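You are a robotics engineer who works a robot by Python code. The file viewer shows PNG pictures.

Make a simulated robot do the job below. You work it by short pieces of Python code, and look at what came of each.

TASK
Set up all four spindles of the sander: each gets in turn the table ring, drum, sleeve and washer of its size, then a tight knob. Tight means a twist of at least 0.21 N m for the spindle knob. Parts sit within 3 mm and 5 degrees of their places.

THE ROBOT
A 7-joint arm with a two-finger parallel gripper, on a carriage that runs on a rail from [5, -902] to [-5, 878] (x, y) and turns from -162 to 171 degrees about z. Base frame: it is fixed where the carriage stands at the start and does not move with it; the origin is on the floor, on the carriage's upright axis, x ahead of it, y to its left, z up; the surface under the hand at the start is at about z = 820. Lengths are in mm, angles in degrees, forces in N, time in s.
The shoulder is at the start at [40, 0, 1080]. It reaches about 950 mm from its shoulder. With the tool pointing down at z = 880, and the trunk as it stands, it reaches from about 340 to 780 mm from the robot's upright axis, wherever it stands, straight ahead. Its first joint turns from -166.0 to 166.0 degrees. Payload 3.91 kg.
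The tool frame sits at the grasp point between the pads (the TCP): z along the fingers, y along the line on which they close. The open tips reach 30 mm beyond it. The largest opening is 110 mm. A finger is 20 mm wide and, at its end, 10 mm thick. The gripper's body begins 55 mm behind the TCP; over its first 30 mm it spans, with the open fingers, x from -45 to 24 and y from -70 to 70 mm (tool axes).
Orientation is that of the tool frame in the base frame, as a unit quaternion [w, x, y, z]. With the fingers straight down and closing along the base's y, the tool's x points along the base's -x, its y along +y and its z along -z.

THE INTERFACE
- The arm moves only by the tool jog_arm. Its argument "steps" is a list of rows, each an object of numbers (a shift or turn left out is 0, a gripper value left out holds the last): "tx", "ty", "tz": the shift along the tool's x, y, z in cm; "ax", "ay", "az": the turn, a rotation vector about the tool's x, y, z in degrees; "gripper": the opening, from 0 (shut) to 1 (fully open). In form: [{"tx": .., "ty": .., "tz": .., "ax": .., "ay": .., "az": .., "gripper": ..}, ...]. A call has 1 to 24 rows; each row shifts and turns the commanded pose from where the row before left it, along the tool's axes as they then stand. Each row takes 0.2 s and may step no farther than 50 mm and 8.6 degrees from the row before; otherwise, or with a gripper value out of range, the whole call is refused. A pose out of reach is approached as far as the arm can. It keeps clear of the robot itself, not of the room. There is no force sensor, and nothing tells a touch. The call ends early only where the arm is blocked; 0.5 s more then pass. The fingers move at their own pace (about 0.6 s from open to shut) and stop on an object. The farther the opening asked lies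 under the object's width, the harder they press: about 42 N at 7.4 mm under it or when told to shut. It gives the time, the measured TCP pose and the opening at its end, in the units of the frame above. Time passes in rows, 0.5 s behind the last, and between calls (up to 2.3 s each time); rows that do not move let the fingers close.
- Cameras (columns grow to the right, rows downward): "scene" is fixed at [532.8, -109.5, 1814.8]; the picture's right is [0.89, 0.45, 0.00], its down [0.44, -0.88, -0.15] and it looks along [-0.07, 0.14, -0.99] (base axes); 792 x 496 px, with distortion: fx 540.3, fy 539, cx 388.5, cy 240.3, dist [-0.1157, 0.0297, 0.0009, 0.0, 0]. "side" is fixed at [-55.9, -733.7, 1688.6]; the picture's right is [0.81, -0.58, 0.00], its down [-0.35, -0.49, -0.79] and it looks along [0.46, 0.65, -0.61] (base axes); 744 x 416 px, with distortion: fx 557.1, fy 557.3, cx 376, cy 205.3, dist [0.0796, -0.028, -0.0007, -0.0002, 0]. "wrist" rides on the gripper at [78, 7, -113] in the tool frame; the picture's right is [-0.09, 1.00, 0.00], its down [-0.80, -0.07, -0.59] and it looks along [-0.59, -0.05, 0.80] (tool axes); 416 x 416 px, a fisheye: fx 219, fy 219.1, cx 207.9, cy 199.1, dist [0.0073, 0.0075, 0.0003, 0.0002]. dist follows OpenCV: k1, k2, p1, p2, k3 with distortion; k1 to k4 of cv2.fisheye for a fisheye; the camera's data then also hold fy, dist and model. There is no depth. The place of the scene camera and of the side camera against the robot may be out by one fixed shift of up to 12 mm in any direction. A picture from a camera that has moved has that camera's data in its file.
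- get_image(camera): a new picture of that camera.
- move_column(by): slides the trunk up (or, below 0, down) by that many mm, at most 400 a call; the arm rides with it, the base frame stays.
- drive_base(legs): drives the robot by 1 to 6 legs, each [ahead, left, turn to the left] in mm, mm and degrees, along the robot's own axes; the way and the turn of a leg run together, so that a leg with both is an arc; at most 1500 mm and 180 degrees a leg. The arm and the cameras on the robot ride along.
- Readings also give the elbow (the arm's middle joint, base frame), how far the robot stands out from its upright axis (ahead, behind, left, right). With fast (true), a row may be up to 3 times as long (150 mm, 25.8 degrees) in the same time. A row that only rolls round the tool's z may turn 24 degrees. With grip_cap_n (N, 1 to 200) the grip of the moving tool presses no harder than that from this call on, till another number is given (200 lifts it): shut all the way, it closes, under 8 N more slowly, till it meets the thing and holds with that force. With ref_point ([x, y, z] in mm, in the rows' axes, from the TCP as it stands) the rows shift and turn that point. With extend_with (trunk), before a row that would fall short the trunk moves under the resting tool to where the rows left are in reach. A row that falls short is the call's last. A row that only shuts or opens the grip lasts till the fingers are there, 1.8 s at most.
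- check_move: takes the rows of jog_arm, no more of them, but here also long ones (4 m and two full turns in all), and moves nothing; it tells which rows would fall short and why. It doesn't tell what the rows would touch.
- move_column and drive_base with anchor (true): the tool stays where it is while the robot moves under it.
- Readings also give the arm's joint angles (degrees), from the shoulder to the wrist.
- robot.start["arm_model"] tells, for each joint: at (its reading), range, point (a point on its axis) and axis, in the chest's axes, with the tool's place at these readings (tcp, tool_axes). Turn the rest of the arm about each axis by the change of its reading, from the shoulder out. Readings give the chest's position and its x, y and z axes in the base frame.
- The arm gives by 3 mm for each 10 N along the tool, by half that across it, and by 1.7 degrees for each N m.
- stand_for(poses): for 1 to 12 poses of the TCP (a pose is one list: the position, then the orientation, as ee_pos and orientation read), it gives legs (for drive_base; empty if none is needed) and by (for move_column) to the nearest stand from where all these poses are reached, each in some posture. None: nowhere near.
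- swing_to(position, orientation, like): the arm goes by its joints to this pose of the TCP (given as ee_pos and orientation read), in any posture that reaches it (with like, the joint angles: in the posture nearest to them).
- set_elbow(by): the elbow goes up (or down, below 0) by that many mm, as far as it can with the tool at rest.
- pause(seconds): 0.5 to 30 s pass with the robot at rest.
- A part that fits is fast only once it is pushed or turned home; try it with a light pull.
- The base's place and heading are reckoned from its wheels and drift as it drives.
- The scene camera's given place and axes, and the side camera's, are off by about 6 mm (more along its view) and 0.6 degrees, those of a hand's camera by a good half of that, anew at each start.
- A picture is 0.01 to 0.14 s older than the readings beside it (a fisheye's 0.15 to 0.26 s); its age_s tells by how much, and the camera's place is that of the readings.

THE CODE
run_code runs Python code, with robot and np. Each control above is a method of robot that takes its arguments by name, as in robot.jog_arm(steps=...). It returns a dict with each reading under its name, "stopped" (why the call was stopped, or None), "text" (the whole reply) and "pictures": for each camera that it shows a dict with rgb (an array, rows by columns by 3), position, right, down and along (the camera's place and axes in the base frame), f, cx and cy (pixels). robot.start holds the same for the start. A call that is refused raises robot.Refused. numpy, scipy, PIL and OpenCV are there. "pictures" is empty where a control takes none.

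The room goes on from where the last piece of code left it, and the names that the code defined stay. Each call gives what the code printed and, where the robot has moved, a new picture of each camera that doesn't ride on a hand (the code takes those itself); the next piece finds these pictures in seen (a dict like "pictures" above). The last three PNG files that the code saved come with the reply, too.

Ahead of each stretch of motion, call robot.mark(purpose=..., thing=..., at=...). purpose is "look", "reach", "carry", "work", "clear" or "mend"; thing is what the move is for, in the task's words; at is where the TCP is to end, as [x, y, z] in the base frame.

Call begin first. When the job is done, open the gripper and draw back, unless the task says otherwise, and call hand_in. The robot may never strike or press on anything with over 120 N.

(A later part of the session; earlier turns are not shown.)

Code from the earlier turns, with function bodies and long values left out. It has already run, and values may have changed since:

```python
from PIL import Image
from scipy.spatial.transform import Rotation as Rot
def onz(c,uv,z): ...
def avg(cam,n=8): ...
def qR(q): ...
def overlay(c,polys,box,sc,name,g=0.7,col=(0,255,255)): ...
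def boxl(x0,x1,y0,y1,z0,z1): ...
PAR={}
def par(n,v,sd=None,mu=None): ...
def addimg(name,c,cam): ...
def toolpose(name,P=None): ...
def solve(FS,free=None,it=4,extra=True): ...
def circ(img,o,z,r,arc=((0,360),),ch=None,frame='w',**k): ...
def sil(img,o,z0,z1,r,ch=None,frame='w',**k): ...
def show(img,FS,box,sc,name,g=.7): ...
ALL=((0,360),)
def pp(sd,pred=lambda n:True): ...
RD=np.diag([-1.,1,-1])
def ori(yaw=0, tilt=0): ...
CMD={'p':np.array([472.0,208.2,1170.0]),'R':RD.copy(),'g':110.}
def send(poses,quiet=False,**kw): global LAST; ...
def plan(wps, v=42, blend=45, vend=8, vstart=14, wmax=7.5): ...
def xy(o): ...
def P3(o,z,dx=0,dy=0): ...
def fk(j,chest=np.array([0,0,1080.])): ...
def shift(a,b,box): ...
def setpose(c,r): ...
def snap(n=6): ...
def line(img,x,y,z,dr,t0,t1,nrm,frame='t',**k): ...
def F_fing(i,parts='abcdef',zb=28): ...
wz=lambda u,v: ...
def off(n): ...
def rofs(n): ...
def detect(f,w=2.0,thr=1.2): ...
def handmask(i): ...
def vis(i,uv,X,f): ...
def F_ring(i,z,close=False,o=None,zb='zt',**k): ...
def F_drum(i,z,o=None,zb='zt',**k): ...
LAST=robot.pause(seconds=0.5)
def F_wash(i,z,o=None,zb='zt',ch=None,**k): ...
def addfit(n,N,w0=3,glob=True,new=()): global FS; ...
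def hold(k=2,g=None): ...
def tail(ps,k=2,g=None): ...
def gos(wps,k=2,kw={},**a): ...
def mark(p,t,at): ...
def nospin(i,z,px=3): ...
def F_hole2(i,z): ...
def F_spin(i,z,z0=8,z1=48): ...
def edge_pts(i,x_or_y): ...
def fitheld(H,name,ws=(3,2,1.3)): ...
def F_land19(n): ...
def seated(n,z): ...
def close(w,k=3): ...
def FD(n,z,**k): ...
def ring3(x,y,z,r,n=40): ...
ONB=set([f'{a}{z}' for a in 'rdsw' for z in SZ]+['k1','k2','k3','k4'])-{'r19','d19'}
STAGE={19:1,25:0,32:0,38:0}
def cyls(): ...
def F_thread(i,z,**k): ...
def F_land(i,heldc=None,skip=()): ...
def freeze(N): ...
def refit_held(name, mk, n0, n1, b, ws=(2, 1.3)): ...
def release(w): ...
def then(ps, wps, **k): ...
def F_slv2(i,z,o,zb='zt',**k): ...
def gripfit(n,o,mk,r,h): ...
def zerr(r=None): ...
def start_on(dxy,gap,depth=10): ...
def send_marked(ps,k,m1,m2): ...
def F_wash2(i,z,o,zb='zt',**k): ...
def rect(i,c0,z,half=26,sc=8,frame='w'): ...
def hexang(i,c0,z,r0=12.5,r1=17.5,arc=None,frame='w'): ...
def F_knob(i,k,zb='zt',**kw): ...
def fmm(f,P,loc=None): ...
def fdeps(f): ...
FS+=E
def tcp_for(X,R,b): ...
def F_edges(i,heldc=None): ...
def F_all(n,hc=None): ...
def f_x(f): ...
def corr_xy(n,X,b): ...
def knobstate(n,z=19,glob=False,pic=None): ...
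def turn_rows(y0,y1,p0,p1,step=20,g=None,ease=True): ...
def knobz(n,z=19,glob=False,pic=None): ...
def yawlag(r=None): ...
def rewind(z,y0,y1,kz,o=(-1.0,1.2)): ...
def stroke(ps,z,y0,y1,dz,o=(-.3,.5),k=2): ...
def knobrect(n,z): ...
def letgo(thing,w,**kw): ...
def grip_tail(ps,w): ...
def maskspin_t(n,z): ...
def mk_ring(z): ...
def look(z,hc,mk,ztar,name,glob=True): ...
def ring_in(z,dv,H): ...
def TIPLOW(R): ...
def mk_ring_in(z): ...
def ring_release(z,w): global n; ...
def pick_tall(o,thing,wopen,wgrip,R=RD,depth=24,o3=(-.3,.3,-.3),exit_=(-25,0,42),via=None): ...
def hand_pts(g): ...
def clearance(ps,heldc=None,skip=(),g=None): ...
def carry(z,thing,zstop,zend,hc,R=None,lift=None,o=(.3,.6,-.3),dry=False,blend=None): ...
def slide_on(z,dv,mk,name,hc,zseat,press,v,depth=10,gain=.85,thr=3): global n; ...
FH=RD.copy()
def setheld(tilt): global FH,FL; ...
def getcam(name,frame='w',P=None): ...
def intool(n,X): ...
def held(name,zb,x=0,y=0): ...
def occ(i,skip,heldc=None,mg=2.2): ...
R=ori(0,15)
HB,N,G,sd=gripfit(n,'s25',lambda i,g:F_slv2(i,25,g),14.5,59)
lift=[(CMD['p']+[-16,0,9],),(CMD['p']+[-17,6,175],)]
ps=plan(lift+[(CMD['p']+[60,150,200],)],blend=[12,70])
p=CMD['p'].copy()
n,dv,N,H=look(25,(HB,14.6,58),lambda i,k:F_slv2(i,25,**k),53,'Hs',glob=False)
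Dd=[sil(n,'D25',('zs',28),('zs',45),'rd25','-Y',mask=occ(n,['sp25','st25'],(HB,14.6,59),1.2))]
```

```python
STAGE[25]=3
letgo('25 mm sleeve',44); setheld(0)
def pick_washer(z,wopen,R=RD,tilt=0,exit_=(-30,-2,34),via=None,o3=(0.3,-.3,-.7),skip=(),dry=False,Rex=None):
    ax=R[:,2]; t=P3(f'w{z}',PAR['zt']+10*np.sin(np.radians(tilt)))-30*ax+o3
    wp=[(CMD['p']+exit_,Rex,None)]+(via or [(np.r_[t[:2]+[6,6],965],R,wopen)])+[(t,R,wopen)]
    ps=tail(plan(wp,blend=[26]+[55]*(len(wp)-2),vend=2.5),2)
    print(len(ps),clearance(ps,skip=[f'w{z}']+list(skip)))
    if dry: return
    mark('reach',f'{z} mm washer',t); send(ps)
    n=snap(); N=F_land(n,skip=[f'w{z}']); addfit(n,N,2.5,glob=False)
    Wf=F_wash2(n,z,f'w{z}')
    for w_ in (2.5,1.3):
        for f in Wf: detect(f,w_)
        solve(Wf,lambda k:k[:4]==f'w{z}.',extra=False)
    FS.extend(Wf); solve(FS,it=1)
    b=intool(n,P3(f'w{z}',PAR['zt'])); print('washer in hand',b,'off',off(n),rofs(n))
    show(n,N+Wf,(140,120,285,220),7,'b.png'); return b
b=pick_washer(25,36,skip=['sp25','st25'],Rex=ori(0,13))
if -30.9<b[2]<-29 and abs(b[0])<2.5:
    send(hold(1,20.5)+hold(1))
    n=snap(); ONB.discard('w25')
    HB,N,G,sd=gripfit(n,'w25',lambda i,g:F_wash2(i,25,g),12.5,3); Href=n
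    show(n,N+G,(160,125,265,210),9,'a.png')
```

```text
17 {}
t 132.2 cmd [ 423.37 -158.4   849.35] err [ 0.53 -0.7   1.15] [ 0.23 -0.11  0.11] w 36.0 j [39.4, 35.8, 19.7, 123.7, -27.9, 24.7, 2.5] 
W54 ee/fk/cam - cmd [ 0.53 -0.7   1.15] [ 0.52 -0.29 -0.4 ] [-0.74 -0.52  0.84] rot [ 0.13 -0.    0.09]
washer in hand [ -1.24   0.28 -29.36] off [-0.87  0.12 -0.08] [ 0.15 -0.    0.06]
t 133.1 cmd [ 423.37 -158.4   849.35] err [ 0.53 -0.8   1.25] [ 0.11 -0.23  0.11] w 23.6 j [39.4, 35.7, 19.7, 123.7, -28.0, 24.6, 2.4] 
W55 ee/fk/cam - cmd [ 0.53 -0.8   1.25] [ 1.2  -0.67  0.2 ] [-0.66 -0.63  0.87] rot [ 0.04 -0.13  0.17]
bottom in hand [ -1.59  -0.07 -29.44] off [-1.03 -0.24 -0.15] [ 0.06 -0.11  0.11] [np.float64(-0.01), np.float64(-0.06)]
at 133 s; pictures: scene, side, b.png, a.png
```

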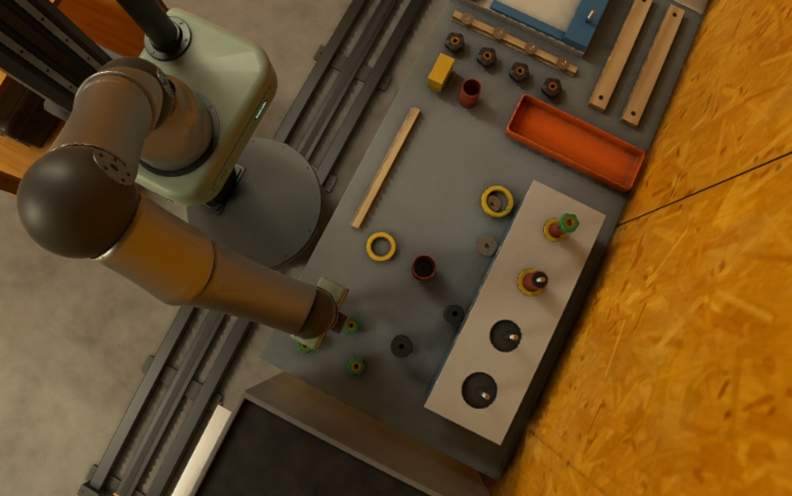

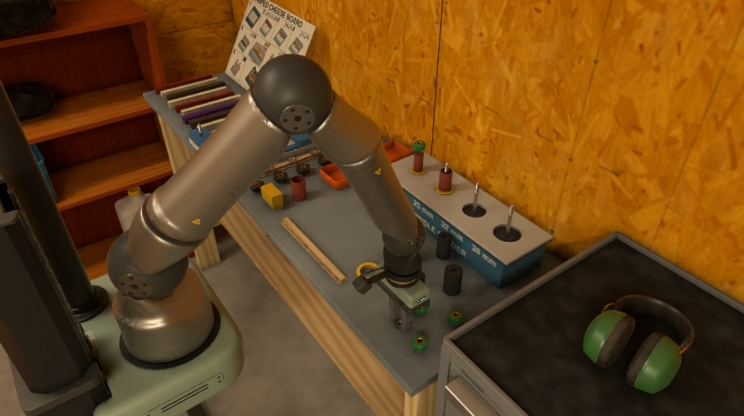

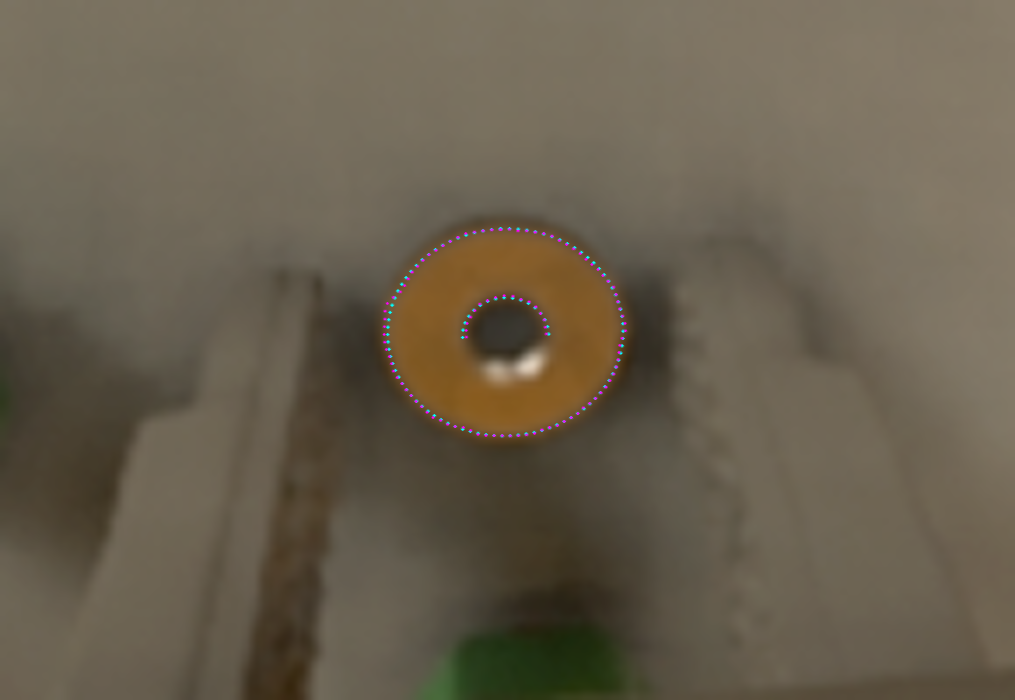

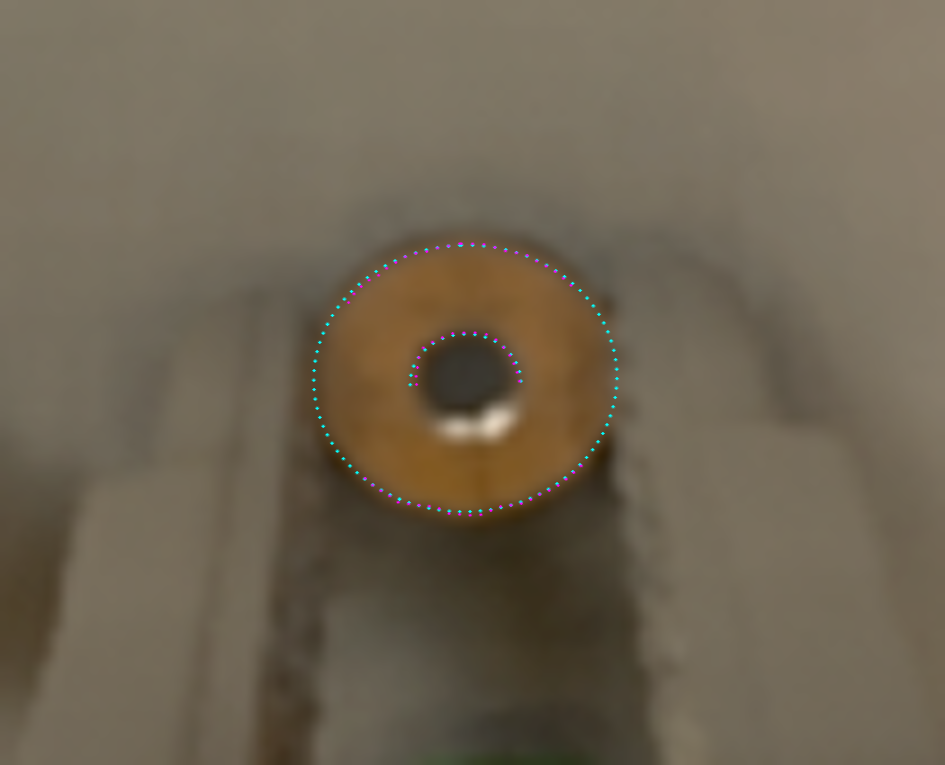

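```python
def washer_on(z,hc,dv):
    mk=lambda i,k:F_wash2(i,z,**k)[:1]
    return slide_on(z,dv,mk,'Hw',hc,54,.3,8,depth=8,thr=2.5)
carry(25,'25 mm washer',81,54,(12.5,3))
n,dv,N,H=look(25,(HB,12.5,3),lambda i,k:F_wash2(i,25,**k),77,'Hw')
show(n,N+H,(160,100,265,205),8,'b.png')
print({k:round(PAR[k],2) for k in('zt','zs','wrist.tz','wrist.ty','f.tip','hw')})
if np.hypot(*dv[:2])<1.6 and dv[2]<-1.5: ok=washer_on(25,(12.5,3),dv)
```

```text
17 clearance {'hand-sp25': 8.6, 'part-sp25': 8.7}
t 136.6 cmd [ 716.37   47.74 1018.79] err [ 1.93 -0.54 -0.19] [ 0.11 -0.11  0.11] w 23.6 j [8.6, 54.5, 28.9, 53.6, -23.9, 76.6, 15.0] 
W56 ee/fk/cam - cmd [ 1.93 -0.54 -0.19] [ 1.98 -1.23 -0.48] [-0.11 -0.85  0.01] rot [ 0.02 -0.07  0.07]
Hw.a=0.06(0.89), Hw.b=-0.63(0.97), Hw.x=-1.53(0.19), Hw.y=-0.07(0.11), Hw.z=-29.48(0.30)
Hw.a=0.07(0.92), Hw.b=-0.24(0.96), Hw.x=-1.89(0.19), Hw.y=-0.02(0.17), Hw.z=-29.44(0.30)
HB [ -1.59  -0.07 -29.44] now [ -1.95  -0.02 -29.44] needed move [-1.35 -0.74 -3.84] off [-1.39 -0.09 -0.14] [-0.04 -0.04  0.09]
{'zt': np.float64(820.05), 'zs': np.float64(908.65), 'wrist.tz': np.float64(-3.46), 'wrist.ty': np.float64(2.21), 'f.tip': np.float64(29.97), 'hw': np.float64(2.74)}
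t 137.8 cmd [ 715.22   47.11 1006.95] err [ 1.98 -0.41  1.05] [ 0.11 -0.11  0.11] w 23.8 j [8.8, 54.7, 28.7, 55.0, -24.0, 75.0, 15.2] 
W57 ee/fk/cam - cmd [ 1.98 -0.41  1.05] [ 2.26 -0.88  0.6 ] [ 1.09 -0.35  0.67] rot [ 0.04 -0.1   0.1 ]
Hw.a=0.03(0.94), Hw.b=-0.20(1.32), Hw.x=-1.88(0.21), Hw.y=0.00(0.20), Hw.z=-29.45(0.30)
Hw.a=-0.06(0.93), Hw.b=-3.96(1.11), Hw.x=-2.64(0.18), Hw.y=-0.00(0.19), Hw.z=-29.38(0.30)
z error 0.8225442749915146
t 138.9 cmd [715.22  47.11 991.79] err [ 1.28 -0.81  2.01] [ 0.11 -0.23  0.11] w 23.9 j [8.9, 55.3, 28.3, 56.4, -24.1, 73.1, 15.4] 
W58 ee/fk/cam - cmd [ 1.28 -0.81  2.01] [ 1.54 -1.19 -0.01] [ 0.94 -1.5   1.57] rot [ 0.04 -0.13  0.1 ]
seat minus part bottom [-0.23  0.55 -0.53] off [-0.99  0.56 -0.83]
at 139 s; pictures: scene, side, b.png, a.png
```

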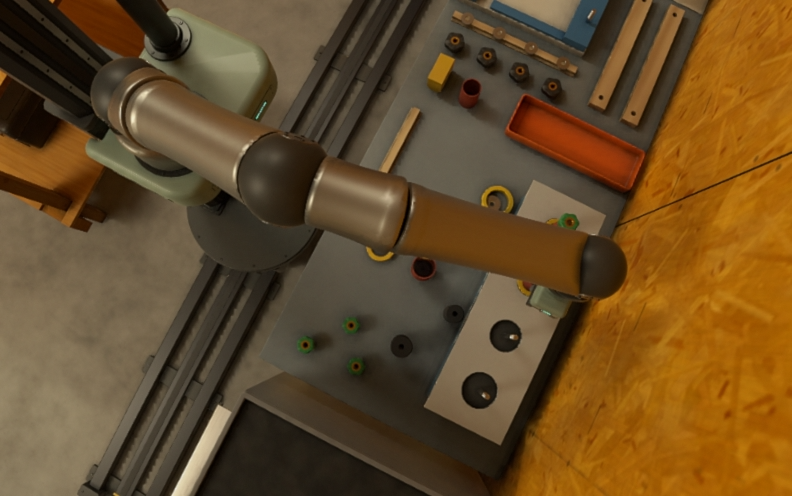

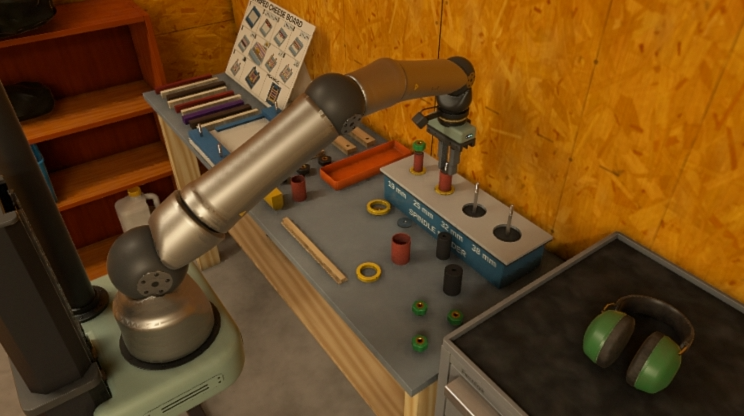

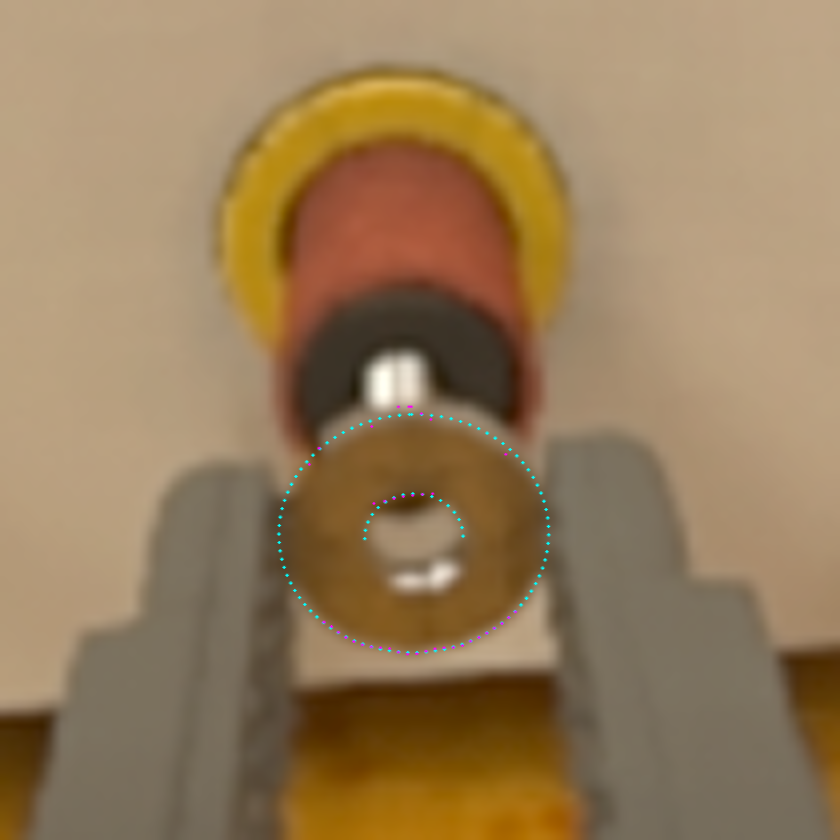

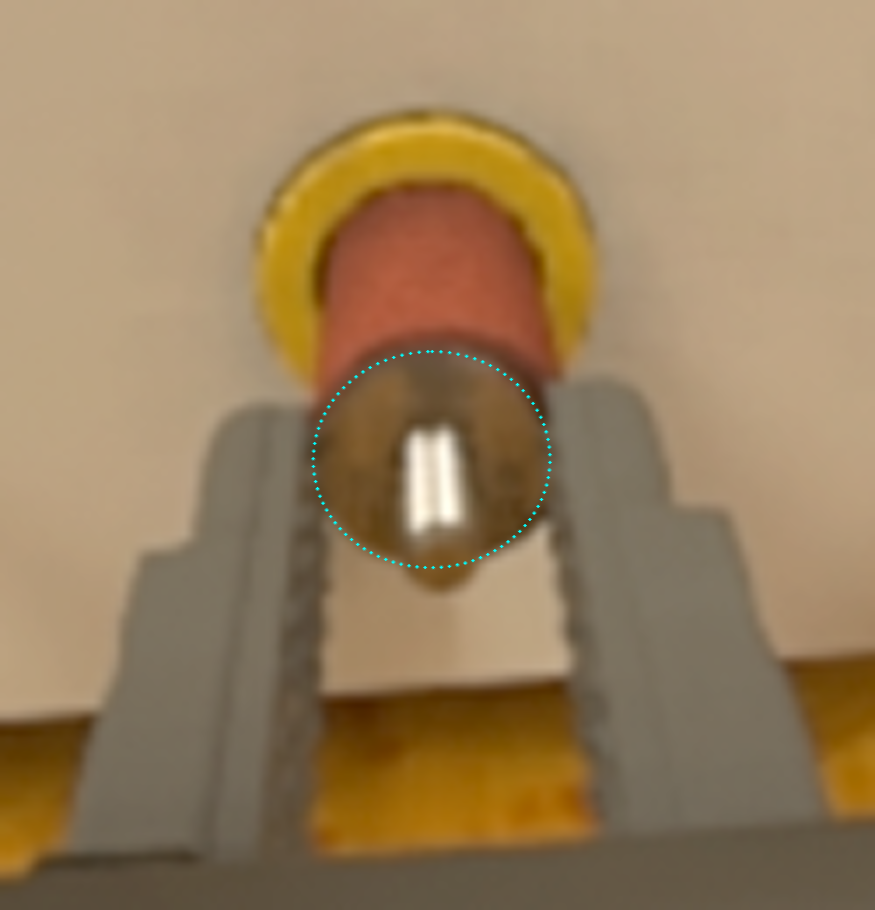

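```python
STAGE[25]=4
letgo('25 mm washer',38)
def pick_knob(k,z,yaw,exit_=(-26,0,26),Rex=None):
    global n,HB,Href
    t=P3(k,PAR['zt']+30+5.5)+np.array([0,-.3,-.4])
    ps=plan([(CMD['p']+exit_,Rex,None),(np.r_[t[:2]+[4,6],965],ori(yaw),44),(t,None,44)],blend=[20,55],vend=4)
    print(clearance(ps,skip=[k,f'sp{z}',f'st{z}']))
    mark('reach','spindle knob',t)
    send(tail(tail(tail(ps,1),1,0.),1),grip_cap_n=28)
    n=snap(); ONB.discard(k)
    HB,N,G,sd=gripfit(n,k,lambda i,g:F_knob(i,g),16,21); Href=n
    show(n,N+G,(160,120,265,220),8,'b.png')
def carry_knob(z,y0):
    global n
    R=ori(150); t=tcp_for(P3(f'h{z}',PAR['zs']+77+4),R,HB)+[-.6,1.0,-.3]
    u=(t-CMD['p'])[:2]; u=u/np.linalg.norm(u)
    ps=tail(plan([(CMD['p']+np.r_[u*8,155],ori(y0+(150-y0)*.22)),(t+[0,0,26],ori(143)),(t,R)],blend=[100,22],vend=5,wmax=8.3),2)
    print(len(ps),clearance(ps,(HB,16.5,22)))
    mark('carry','spindle knob',t-[0,0,18])
    send(ps)
    n,dv,N,H=look(z,(HB,16,21),lambda i,k:F_knob(i,k['o'],**k),77,'Hk')
    dv=corr_xy(n,P3(f'h{z}',PAR['zs']+77),HB); print(dv)
    show(n,N+H+[circ(n,f'h{z}',('zs',57),f'rw{z}')],(150,90,275,205),8,'a.png'); return dv
pick_knob('k2',25,27.7)
assert 29<LAST['gripper_width']<31.5 and abs(HB[0])<2.5
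dv=carry_knob(25,27.7)
```

```text
{}
t 143.6 cmd [ 473.78 -158.73  855.15] err [ 0.42  1.03 -0.55] [-0.28  0.17  0.18] w 29.9 j [42.6, 40.7, 27.9, 114.9, -34.7, 32.8, -18.3] 
W59 ee/fk/cam - cmd [ 0.42  1.03 -0.55] [-0.11  0.61 -1.35] [-1.96  0.12  0.5 ] rot [-0.22  0.16  0.15]
bottom in hand [  0.06   0.09 -34.18] off [-0.2  -0.73  0.92] [-0.22  0.19  0.14] [np.float64(-0.0)]
19 {'part-sp25': 11.9}
t 147.6 cmd [ 713.98   48.08 1023.54] err [ 0.32 -0.18 -0.64] [ 0.08 -0.14 -0.13] w 29.8 j [18.7, 61.4, 57.3, 54.7, -47.9, 83.6, -124.8] 
W60 ee/fk/cam - cmd [ 0.32 -0.18 -0.64] [ 0.25 -0.64 -1.  ] [ 2.65 -0.93  0.29] rot [ 0.11 -0.13 -0.16]
Hk.a=0.12(0.82), Hk.b=-0.58(1.42), Hk.x=0.18(0.59), Hk.y=0.10(0.31), Hk.z=-34.19(0.29)
Hk.a=0.03(0.83), Hk.b=-3.13(1.58), Hk.x=1.10(0.66), Hk.y=0.08(0.32), Hk.z=-34.08(0.30)
HB [  0.06   0.09 -34.18] now [  0.97   0.08 -34.18] needed move [ 1.6  -0.8  -3.98] off [ 0.26  0.74 -0.25] [ 0.17 -0.12 -0.11]
[ 0.81 -0.33 -3.98]
at 148 s; pictures: scene, side, b.png, a.png
```

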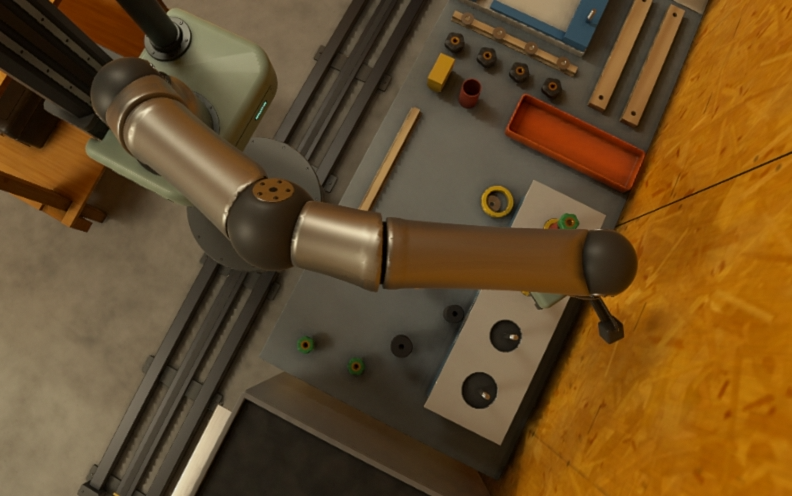

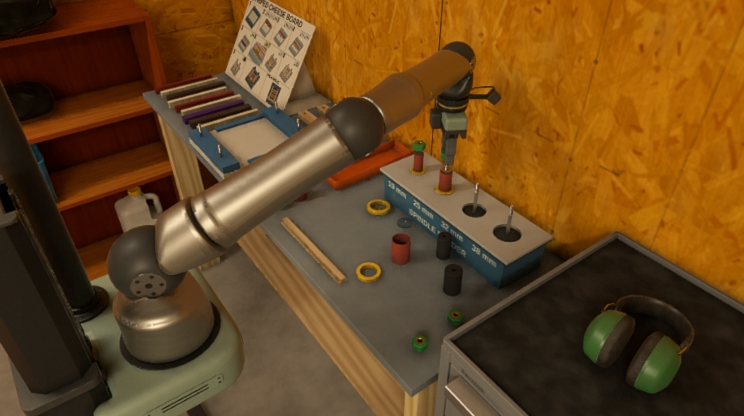

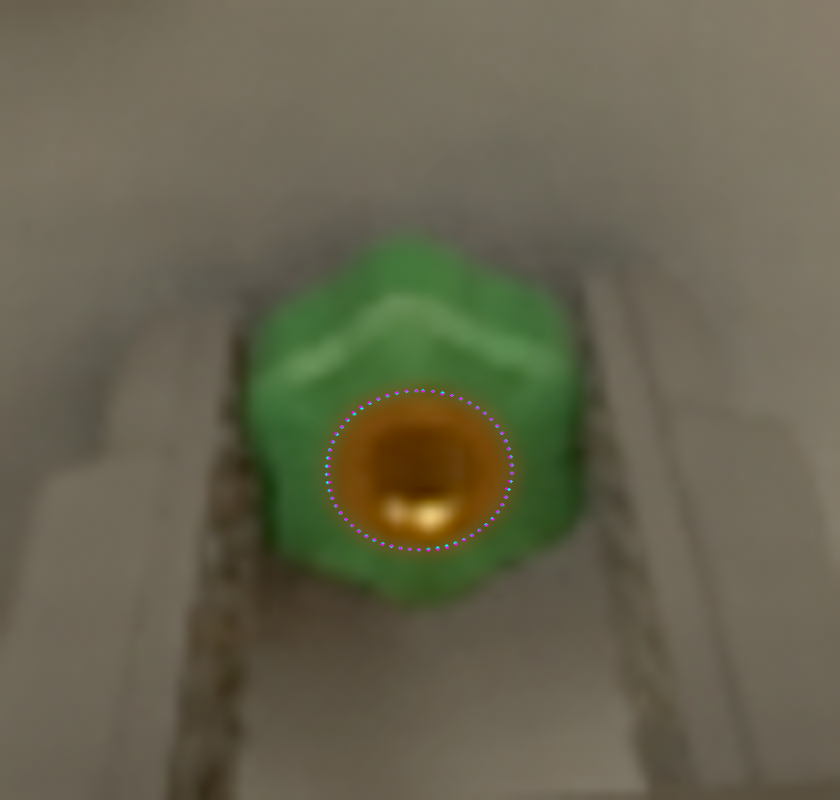

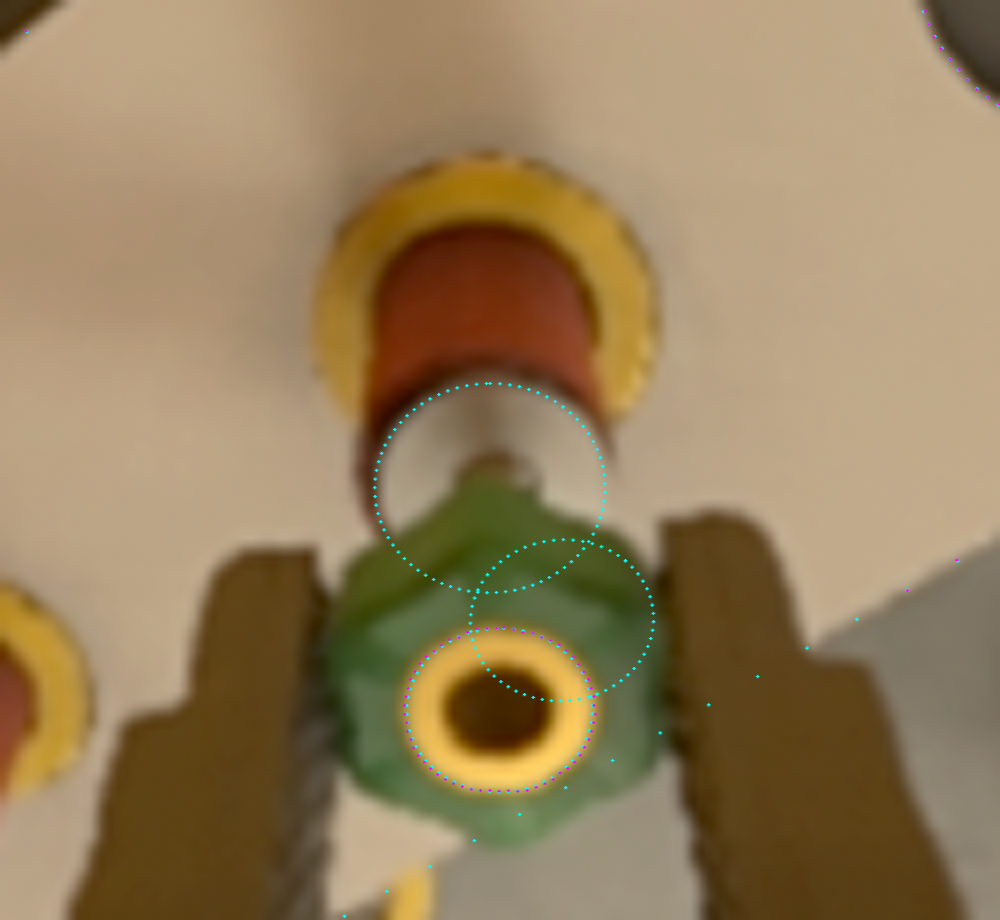

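```python
def knob_down(z,dv):
    global n
    p=CMD['p'].copy(); R=CMD['R']; d3=np.r_[dv[:2]*.7,0]; g=-dv[2]
    send(tail([(p+d3+[0,0,-a],R,None) for a in (g*.6,g+2,g+7,g+12,g+15)],1))
    n=snap(); kz=knobz(n,z,pic='a.png'); return kz
def screw(z,k0=63.7):
    global n
    mark('work','spindle knob',P3(f'h{z}',PAR['zs']+58.7+35))
    send(stroke([],z,150,-150,.5,k=1),quiet=True); n=snap(); kz=knobz(n,z); print('stroke 1 lag',yawlag())
    for i in range(1,5):
        kz=k0-1.04*i
        send(stroke(rewind(z,-150,150,kz-.6),z,150,-150,1.1,k=2 if i==4 else 1),quiet=True)
        n=snap(); knobz(n,z,pic='b.png'); print('stroke',i+1,'lag',yawlag(),LAST['joint angles'],LAST['elbow'])
        if np.mean(yawlag())>.3: break
kz=knob_down(25,dv)
if 62.5<kz<65.2: screw(25)
```

```text
t 148.9 cmd [ 714.55   47.85 1004.56] err [-0.35 -0.75  3.14] [-0.08  0.14 -0.38] w 30.2 j [18.6, 62.4, 56.5, 55.5, -48.2, 82.1, -124.4] 
W61 ee/fk/cam - cmd [-0.35 -0.75  3.14] [0.56 0.12 0.58] [ 0.26 -1.59  2.85] rot [-0.06  0.11 -0.26]
W61: tool z-zs 98.78  knob bottom-zs 64.43  axis in hand [0.36 0.21] off [-0.42  0.79 -2.85] rot [-0.01  0.14 -0.25] w 30.2 hex -29.6
W62 ee/fk/cam - cmd [ 0.69 -0.15  1.24] [ 0.84 -0.63 -0.15] [0.52 0.59 3.12] rot [0.02 0.15 0.03]
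W62: tool z-zs 95.87  knob bottom-zs 61.67  axis in hand [ 0.13 -0.15] off [-0.53  0.59 -0.44] rot [0.08 0.13 0.17] w 29.9 hex 29.3
stroke 1 lag (np.float64(0.02), np.float64(-0.03))
W63 ee/fk/cam - cmd [ 0.59 -0.65  0.11] [ 1.3  -0.19 -0.26] [ 0.39 -0.5   0.19] rot [ 0.01  0.13 -0.28]
W63: tool z-zs 94.71  knob bottom-zs 60.88  axis in hand [ 0.18 -0.22] off [-0.6   0.64  1.25] rot [ 0.13  0.12 -0.78] w 29.9 hex 26.8
stroke 2 lag (np.float64(-0.34), np.float64(-0.24)) [-1.8, 52.2, 4.8, 55.5, -4.0, 72.6, 156.2] [362.3, 11.9, 1280.4]
W64 ee/fk/cam - cmd [ 0.09 -0.05  0.25] [ 0.89 -0.16 -1.88] [ 0.56 -1.17  0.72] rot [ 0.13  0.04 -0.4 ]
W64: tool z-zs 93.76  knob bottom-zs 60.12  axis in hand [ 0.04 -0.29] off [-0.49  0.8   1.16] rot [ 0.25  0.04 -0.46] w 29.9 hex -29.6
stroke 3 lag (np.float64(-0.45), np.float64(-0.44)) [-1.4, 52.2, 5.6, 55.9, -4.6, 72.2, 156.7] [362.9, 12.0, 1281.6]
W65 ee/fk/cam - cmd [ 0.79  0.45 -0.81] [ 1.03  0.42 -0.64] [ 0.83 -0.32 -0.  ] rot [ 0.01  0.15 -0.29]
W65: tool z-zs 93.33  knob bottom-zs 59.73  axis in hand [ 0.35 -0.16] off [-0.7   0.47  0.55] rot [0.09 0.08 1.76] w 29.9 hex -27.5
stroke 4 lag (np.float64(-0.34), np.float64(-0.29)) [-1.6, 52.3, 5.3, 55.9, -4.4, 72.1, 156.5] [364.2, 10.6, 1281.8]
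W66 ee/fk/cam - cmd [1.29 0.15 0.73] [ 1.48  0.78 -0.79] [ 1.51  0.26 -0.47] rot [ 0.19 -0.17  0.26]
W66: tool z-zs 92.38  knob bottom-zs 59.07  axis in hand [ 1.06 -0.27] off [-1.3   0.25  0.46] rot [ 0.25 -0.18  0.87] w 29.9 hex -1.0
stroke 5 lag (np.float64(0.16), np.float64(0.29)) [-1.5, 52.2, 5.5, 56.2, -4.5, 71.6, 156.0] [362.6, 12.8, 1284.8]
at 185 s; pictures: scene, side, a.png, b.png
```

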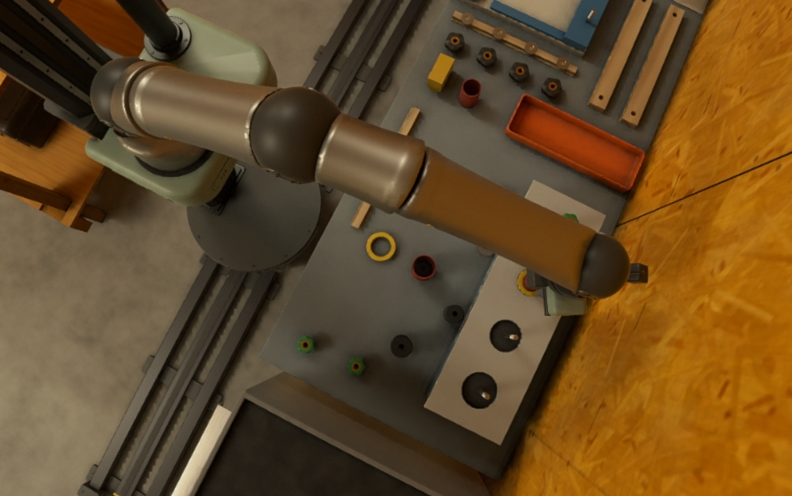

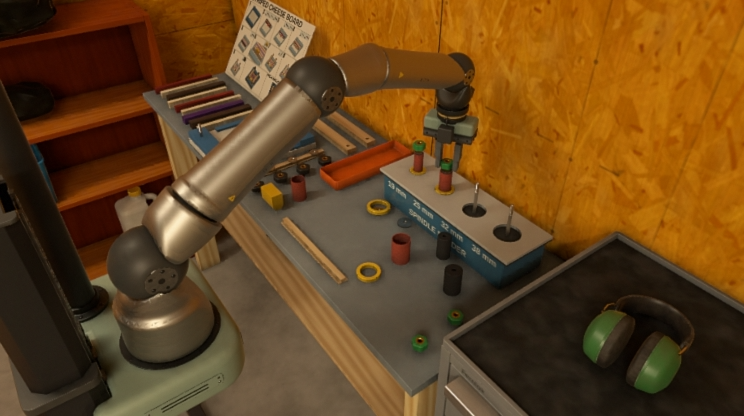

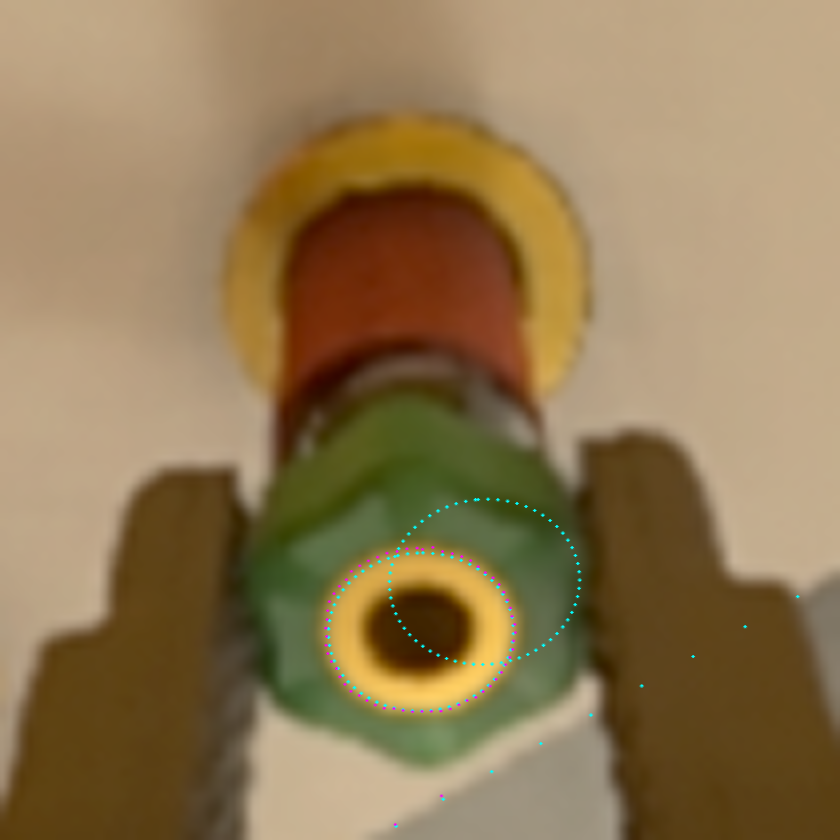

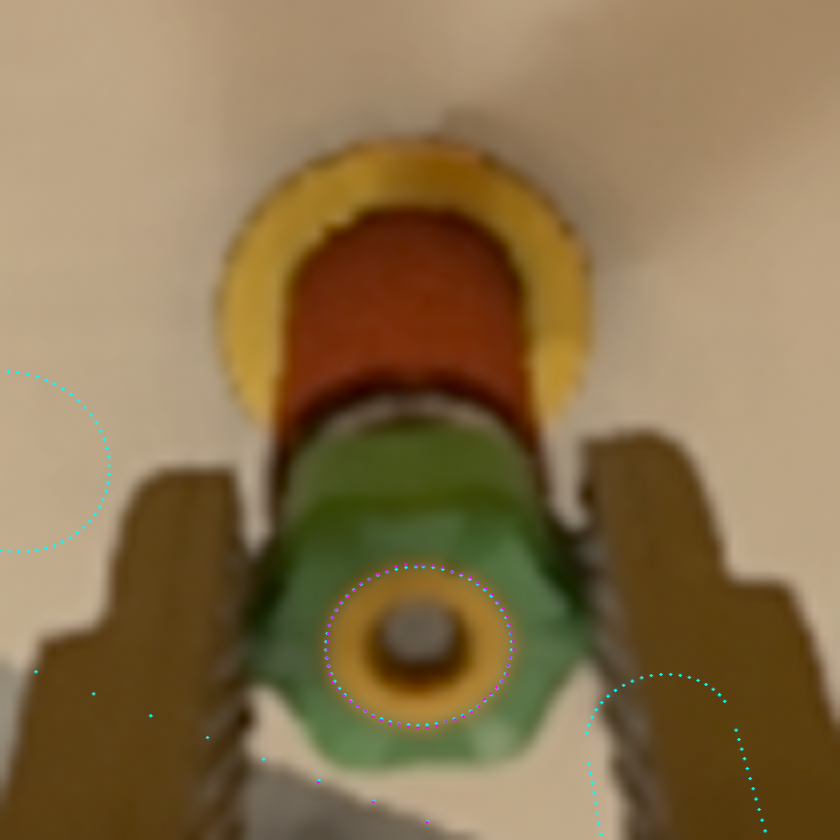

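```python
STAGE[25]=5
par('r38.x',610,5);par('r38.y',170,5);par('r38.z',PAR['zt']+1,3);par('r38.a',0,5);par('r38.b',0,5);par('ro38',29.6,.3);par('ri38',21.9,.3)
par('w32.x',603,5);par('w32.y',163,5);par('rw32',15.9,.3)
def sandermask(i):
    def m(uv,X):
        Q=onz(getcam(i),uv,PAR['zs']); return ~((Q[:,0]>641)&(Q[:,1]<217))
    return m
tl=('r38.a','r38.b',PAR['zt']+5)
RS=[]
for i in ('W0','W6','W7','W8','W11','W15','W20','W42','W43','S0','D0'):
    RS+=F_ring(i,38,i=='D0',zb='r38.z',tilt=tl,mask=sandermask(i) if i[0]=='W' and i!='W0' else None)
for w_ in (4,3,2,1.3):
    for f in RS: detect(f,w_)
    sd=solve(RS,lambda k:k[:4] in('r38.','ro38','ri38'),it=2,extra=False)
pp(sd); print(PAR['zt'])
WS=[circ(i,'w32',('zt','hw'),'rwb',ALL,None) for i in ('W6','W7','W8','W11','W15','W20','W42','W43')]
X=onz(getcam('W6'),[[860/4-.4,121/4-.4]],PAR['zt']+2)[0]; PAR['w32.x'],PAR['w32.y']=X[:2]
for w_ in (2,1.3):
    for f in WS: detect(f,w_)
    sd=solve(WS,lambda k:k[:4]=='w32.',it=2,extra=False)
pp(sd); print('offset',xy('w32')-xy('r38'))
a=show('W8',RS+WS+[circ('W8','w32',('zt','hw'),'rw32')],(185,0,265,66),8,None); b=show('W42',RS+WS+[circ('W42','w32',('zt','hw'),'rw32')],(275,0,355,66),8,None)
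Image.fromarray(np.hstack([a,b])).save('a.png'); show('D0',RS,(360,190,400,225),20,'b.png');
```

```text
r38.a=-3.02(0.31), r38.b=3.60(0.32), r38.x=609.14(0.04), r38.y=169.59(0.08), r38.z=821.76(0.12), ri38=21.84(0.06), ro38=29.81(0.07)
819.9924316262311
w32.x=602.95(0.06), w32.y=162.65(0.06)
offset [-6.19 -6.94]
at 185 s; pictures: a.png, b.png
```

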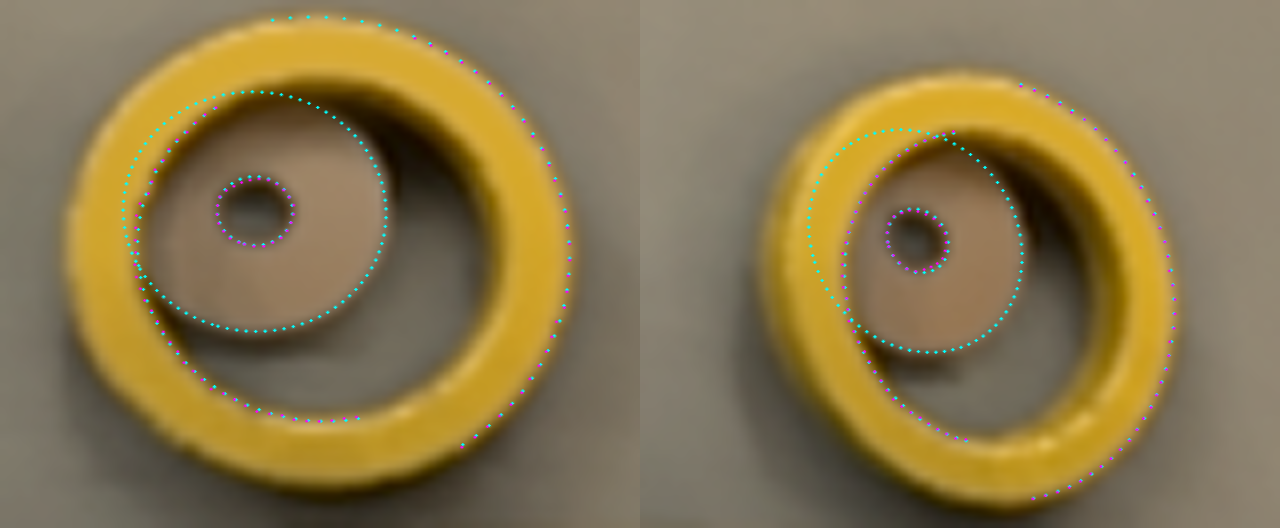

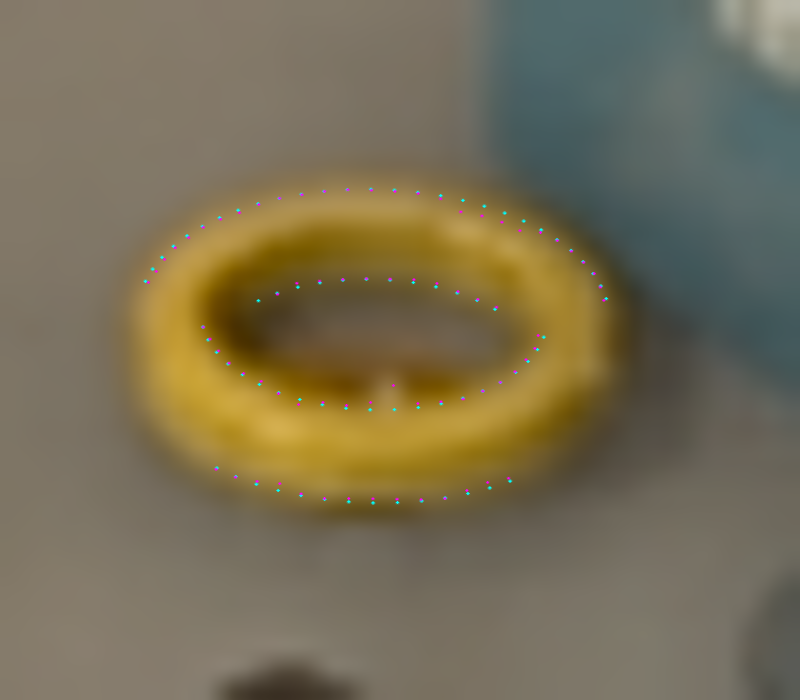

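```python
addimg('D3',avg('side',12),'side')
p,Rr=toolpose(n)
G=boxl(-45,-21,-20,20,-85,-55)+boxl(-21,21,-60,60,-85,-55)
GW=[g@Rr.T+p for g in G]
a=overlay(getcam('D3'),GW,np.array((415,85,490,175)),8,None); b=overlay(getcam('D3'),[],np.array((415,85,490,175)),8,None)
Image.fromarray(np.hstack([a,b])).save('a.png')
```

```text
at 185 s; pictures: a.png
```

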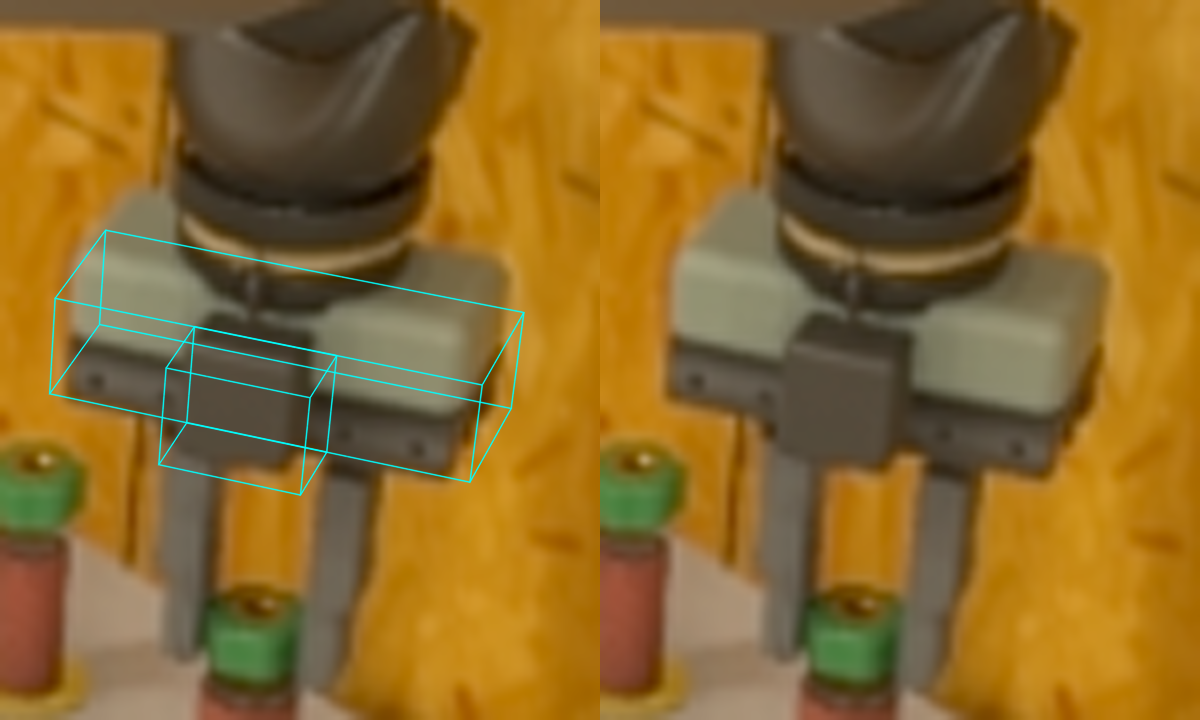

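```python
letgo('spindle knob',46,grip_cap_n=200)
Q=Rot.from_rotvec(np.radians([-2.8,3.4,0])).as_matrix(); setheld(6.4); R=Q@FH; ax=R[:,2]
c0=np.array([PAR['r38.x'],PAR['r38.y'],PAR['zt']+5])+Q@np.array([0,0,PAR['r38.z']-PAR['zt']-5])
t=c0+Q@np.array([0,0,4.7])-30*ax+np.array([-.3,.3,-.3]); print(c0,t,ax)
def hand_pts(g):
    h=g/2; P=[]
    for sg in(-1,1):
        for z,th in ((30,10),(20,10),(8,14),(-10,15),(-30,17),(-50,18)):
            for x in(-10,0,10): P+=[[x,sg*h,z],[x,sg*(h+th),z]]
    for x in (-24,-12,0,24):
        for y in np.linspace(-66,66,15): P+=[[x,y,-55],[x,y,-85]]
    for x in(-45,-40,-35,-30):
        for y in(-18,0,18): P+=[[x,y,-56],[x,y,-85]]
    for x in(73,103):
        for y in(-8,22): P+=[[x,y,-100],[x,y,-140]]
    return np.array(P,float)
ps=plan([(CMD['p']+[0,0,36],ori(-128),48),(np.r_[t[:2]+[-8,-6],1015],ori(-28,1),70),(t-ax*70,R,72),(t,R,72)],blend=[16,50,30],vend=4,wmax=8.3)
print(len(ps),clearance(ps,skip=['r38','w32','sp25','st25','kn25']))
mark('reach','38 mm table ring',t)
send(tail(ps,2))
n=snap(); N=F_land(n); addfit(n,N,2.5,glob=False)
RSn=F_ring(n,38,True,zb='r38.z',tilt=tl)
for w_ in (3,1.5):
    for f in RSn: detect(f,w_)
    sd=solve(RS+RSn+N,lambda k:k[:4] in('r38.','ro38','ri38') or k.startswith(n+'.'),it=2,extra=False)
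pp(sd)
Q2=Rot.from_rotvec(np.radians([PAR['r38.a'],PAR['r38.b'],0])).as_matrix(); c0=np.array([PAR['r38.x'],PAR['r38.y'],PAR['zt']+5])+Q2@np.array([0,0,PAR['r38.z']-PAR['zt']-5])
print('ring bottom in hand',intool(n,c0),'tips',FH@np.array([0,0,30.]),off(n))
show(n,RSn,(125,105,300,225),6,'a.png');show(n,N,(0,0,416,260),3,'b.png');
```

```text
[608.95 169.44 821.77] [607.36 171.43 856.08] [ 0.05 -0.05 -1.  ]
22 {'hand-sander': 4.5}
t 190.3 cmd [607.36 171.43 856.08] err [1.14 0.87 1.12] [-0.18  0.13 -0.16] w 72.3 j [1.7, 53.9, 30.1, 87.1, -38.5, 47.9, 44.3] 
W67 ee/fk/cam - cmd [1.14 0.87 1.12] [ 2.39 -0.06 -1.33] [ 0.82 -0.04  1.36] rot [-0.11  0.19 -0.14]
W67.rx=0.01(0.06), W67.ry=0.14(0.08), W67.rz=0.06(0.04), W67.tx=-0.70(0.15), W67.ty=-0.49(0.09), W67.tz=-0.68(0.23), r38.a=-3.12(0.22), r38.b=3.25(0.22), r38.x=609.17(0.04), r38.y=169.58(0.06), r38.z=821.88(0.12), ri38=21.87(0.04), ro38=29.78(0.05)
ring bottom in hand [  2.85  -0.18 -33.5 ] tips [  3.34   0.   -29.81] [-0.97  0.13  0.63]
at 190 s; pictures: scene, side, a.png, b.png
```

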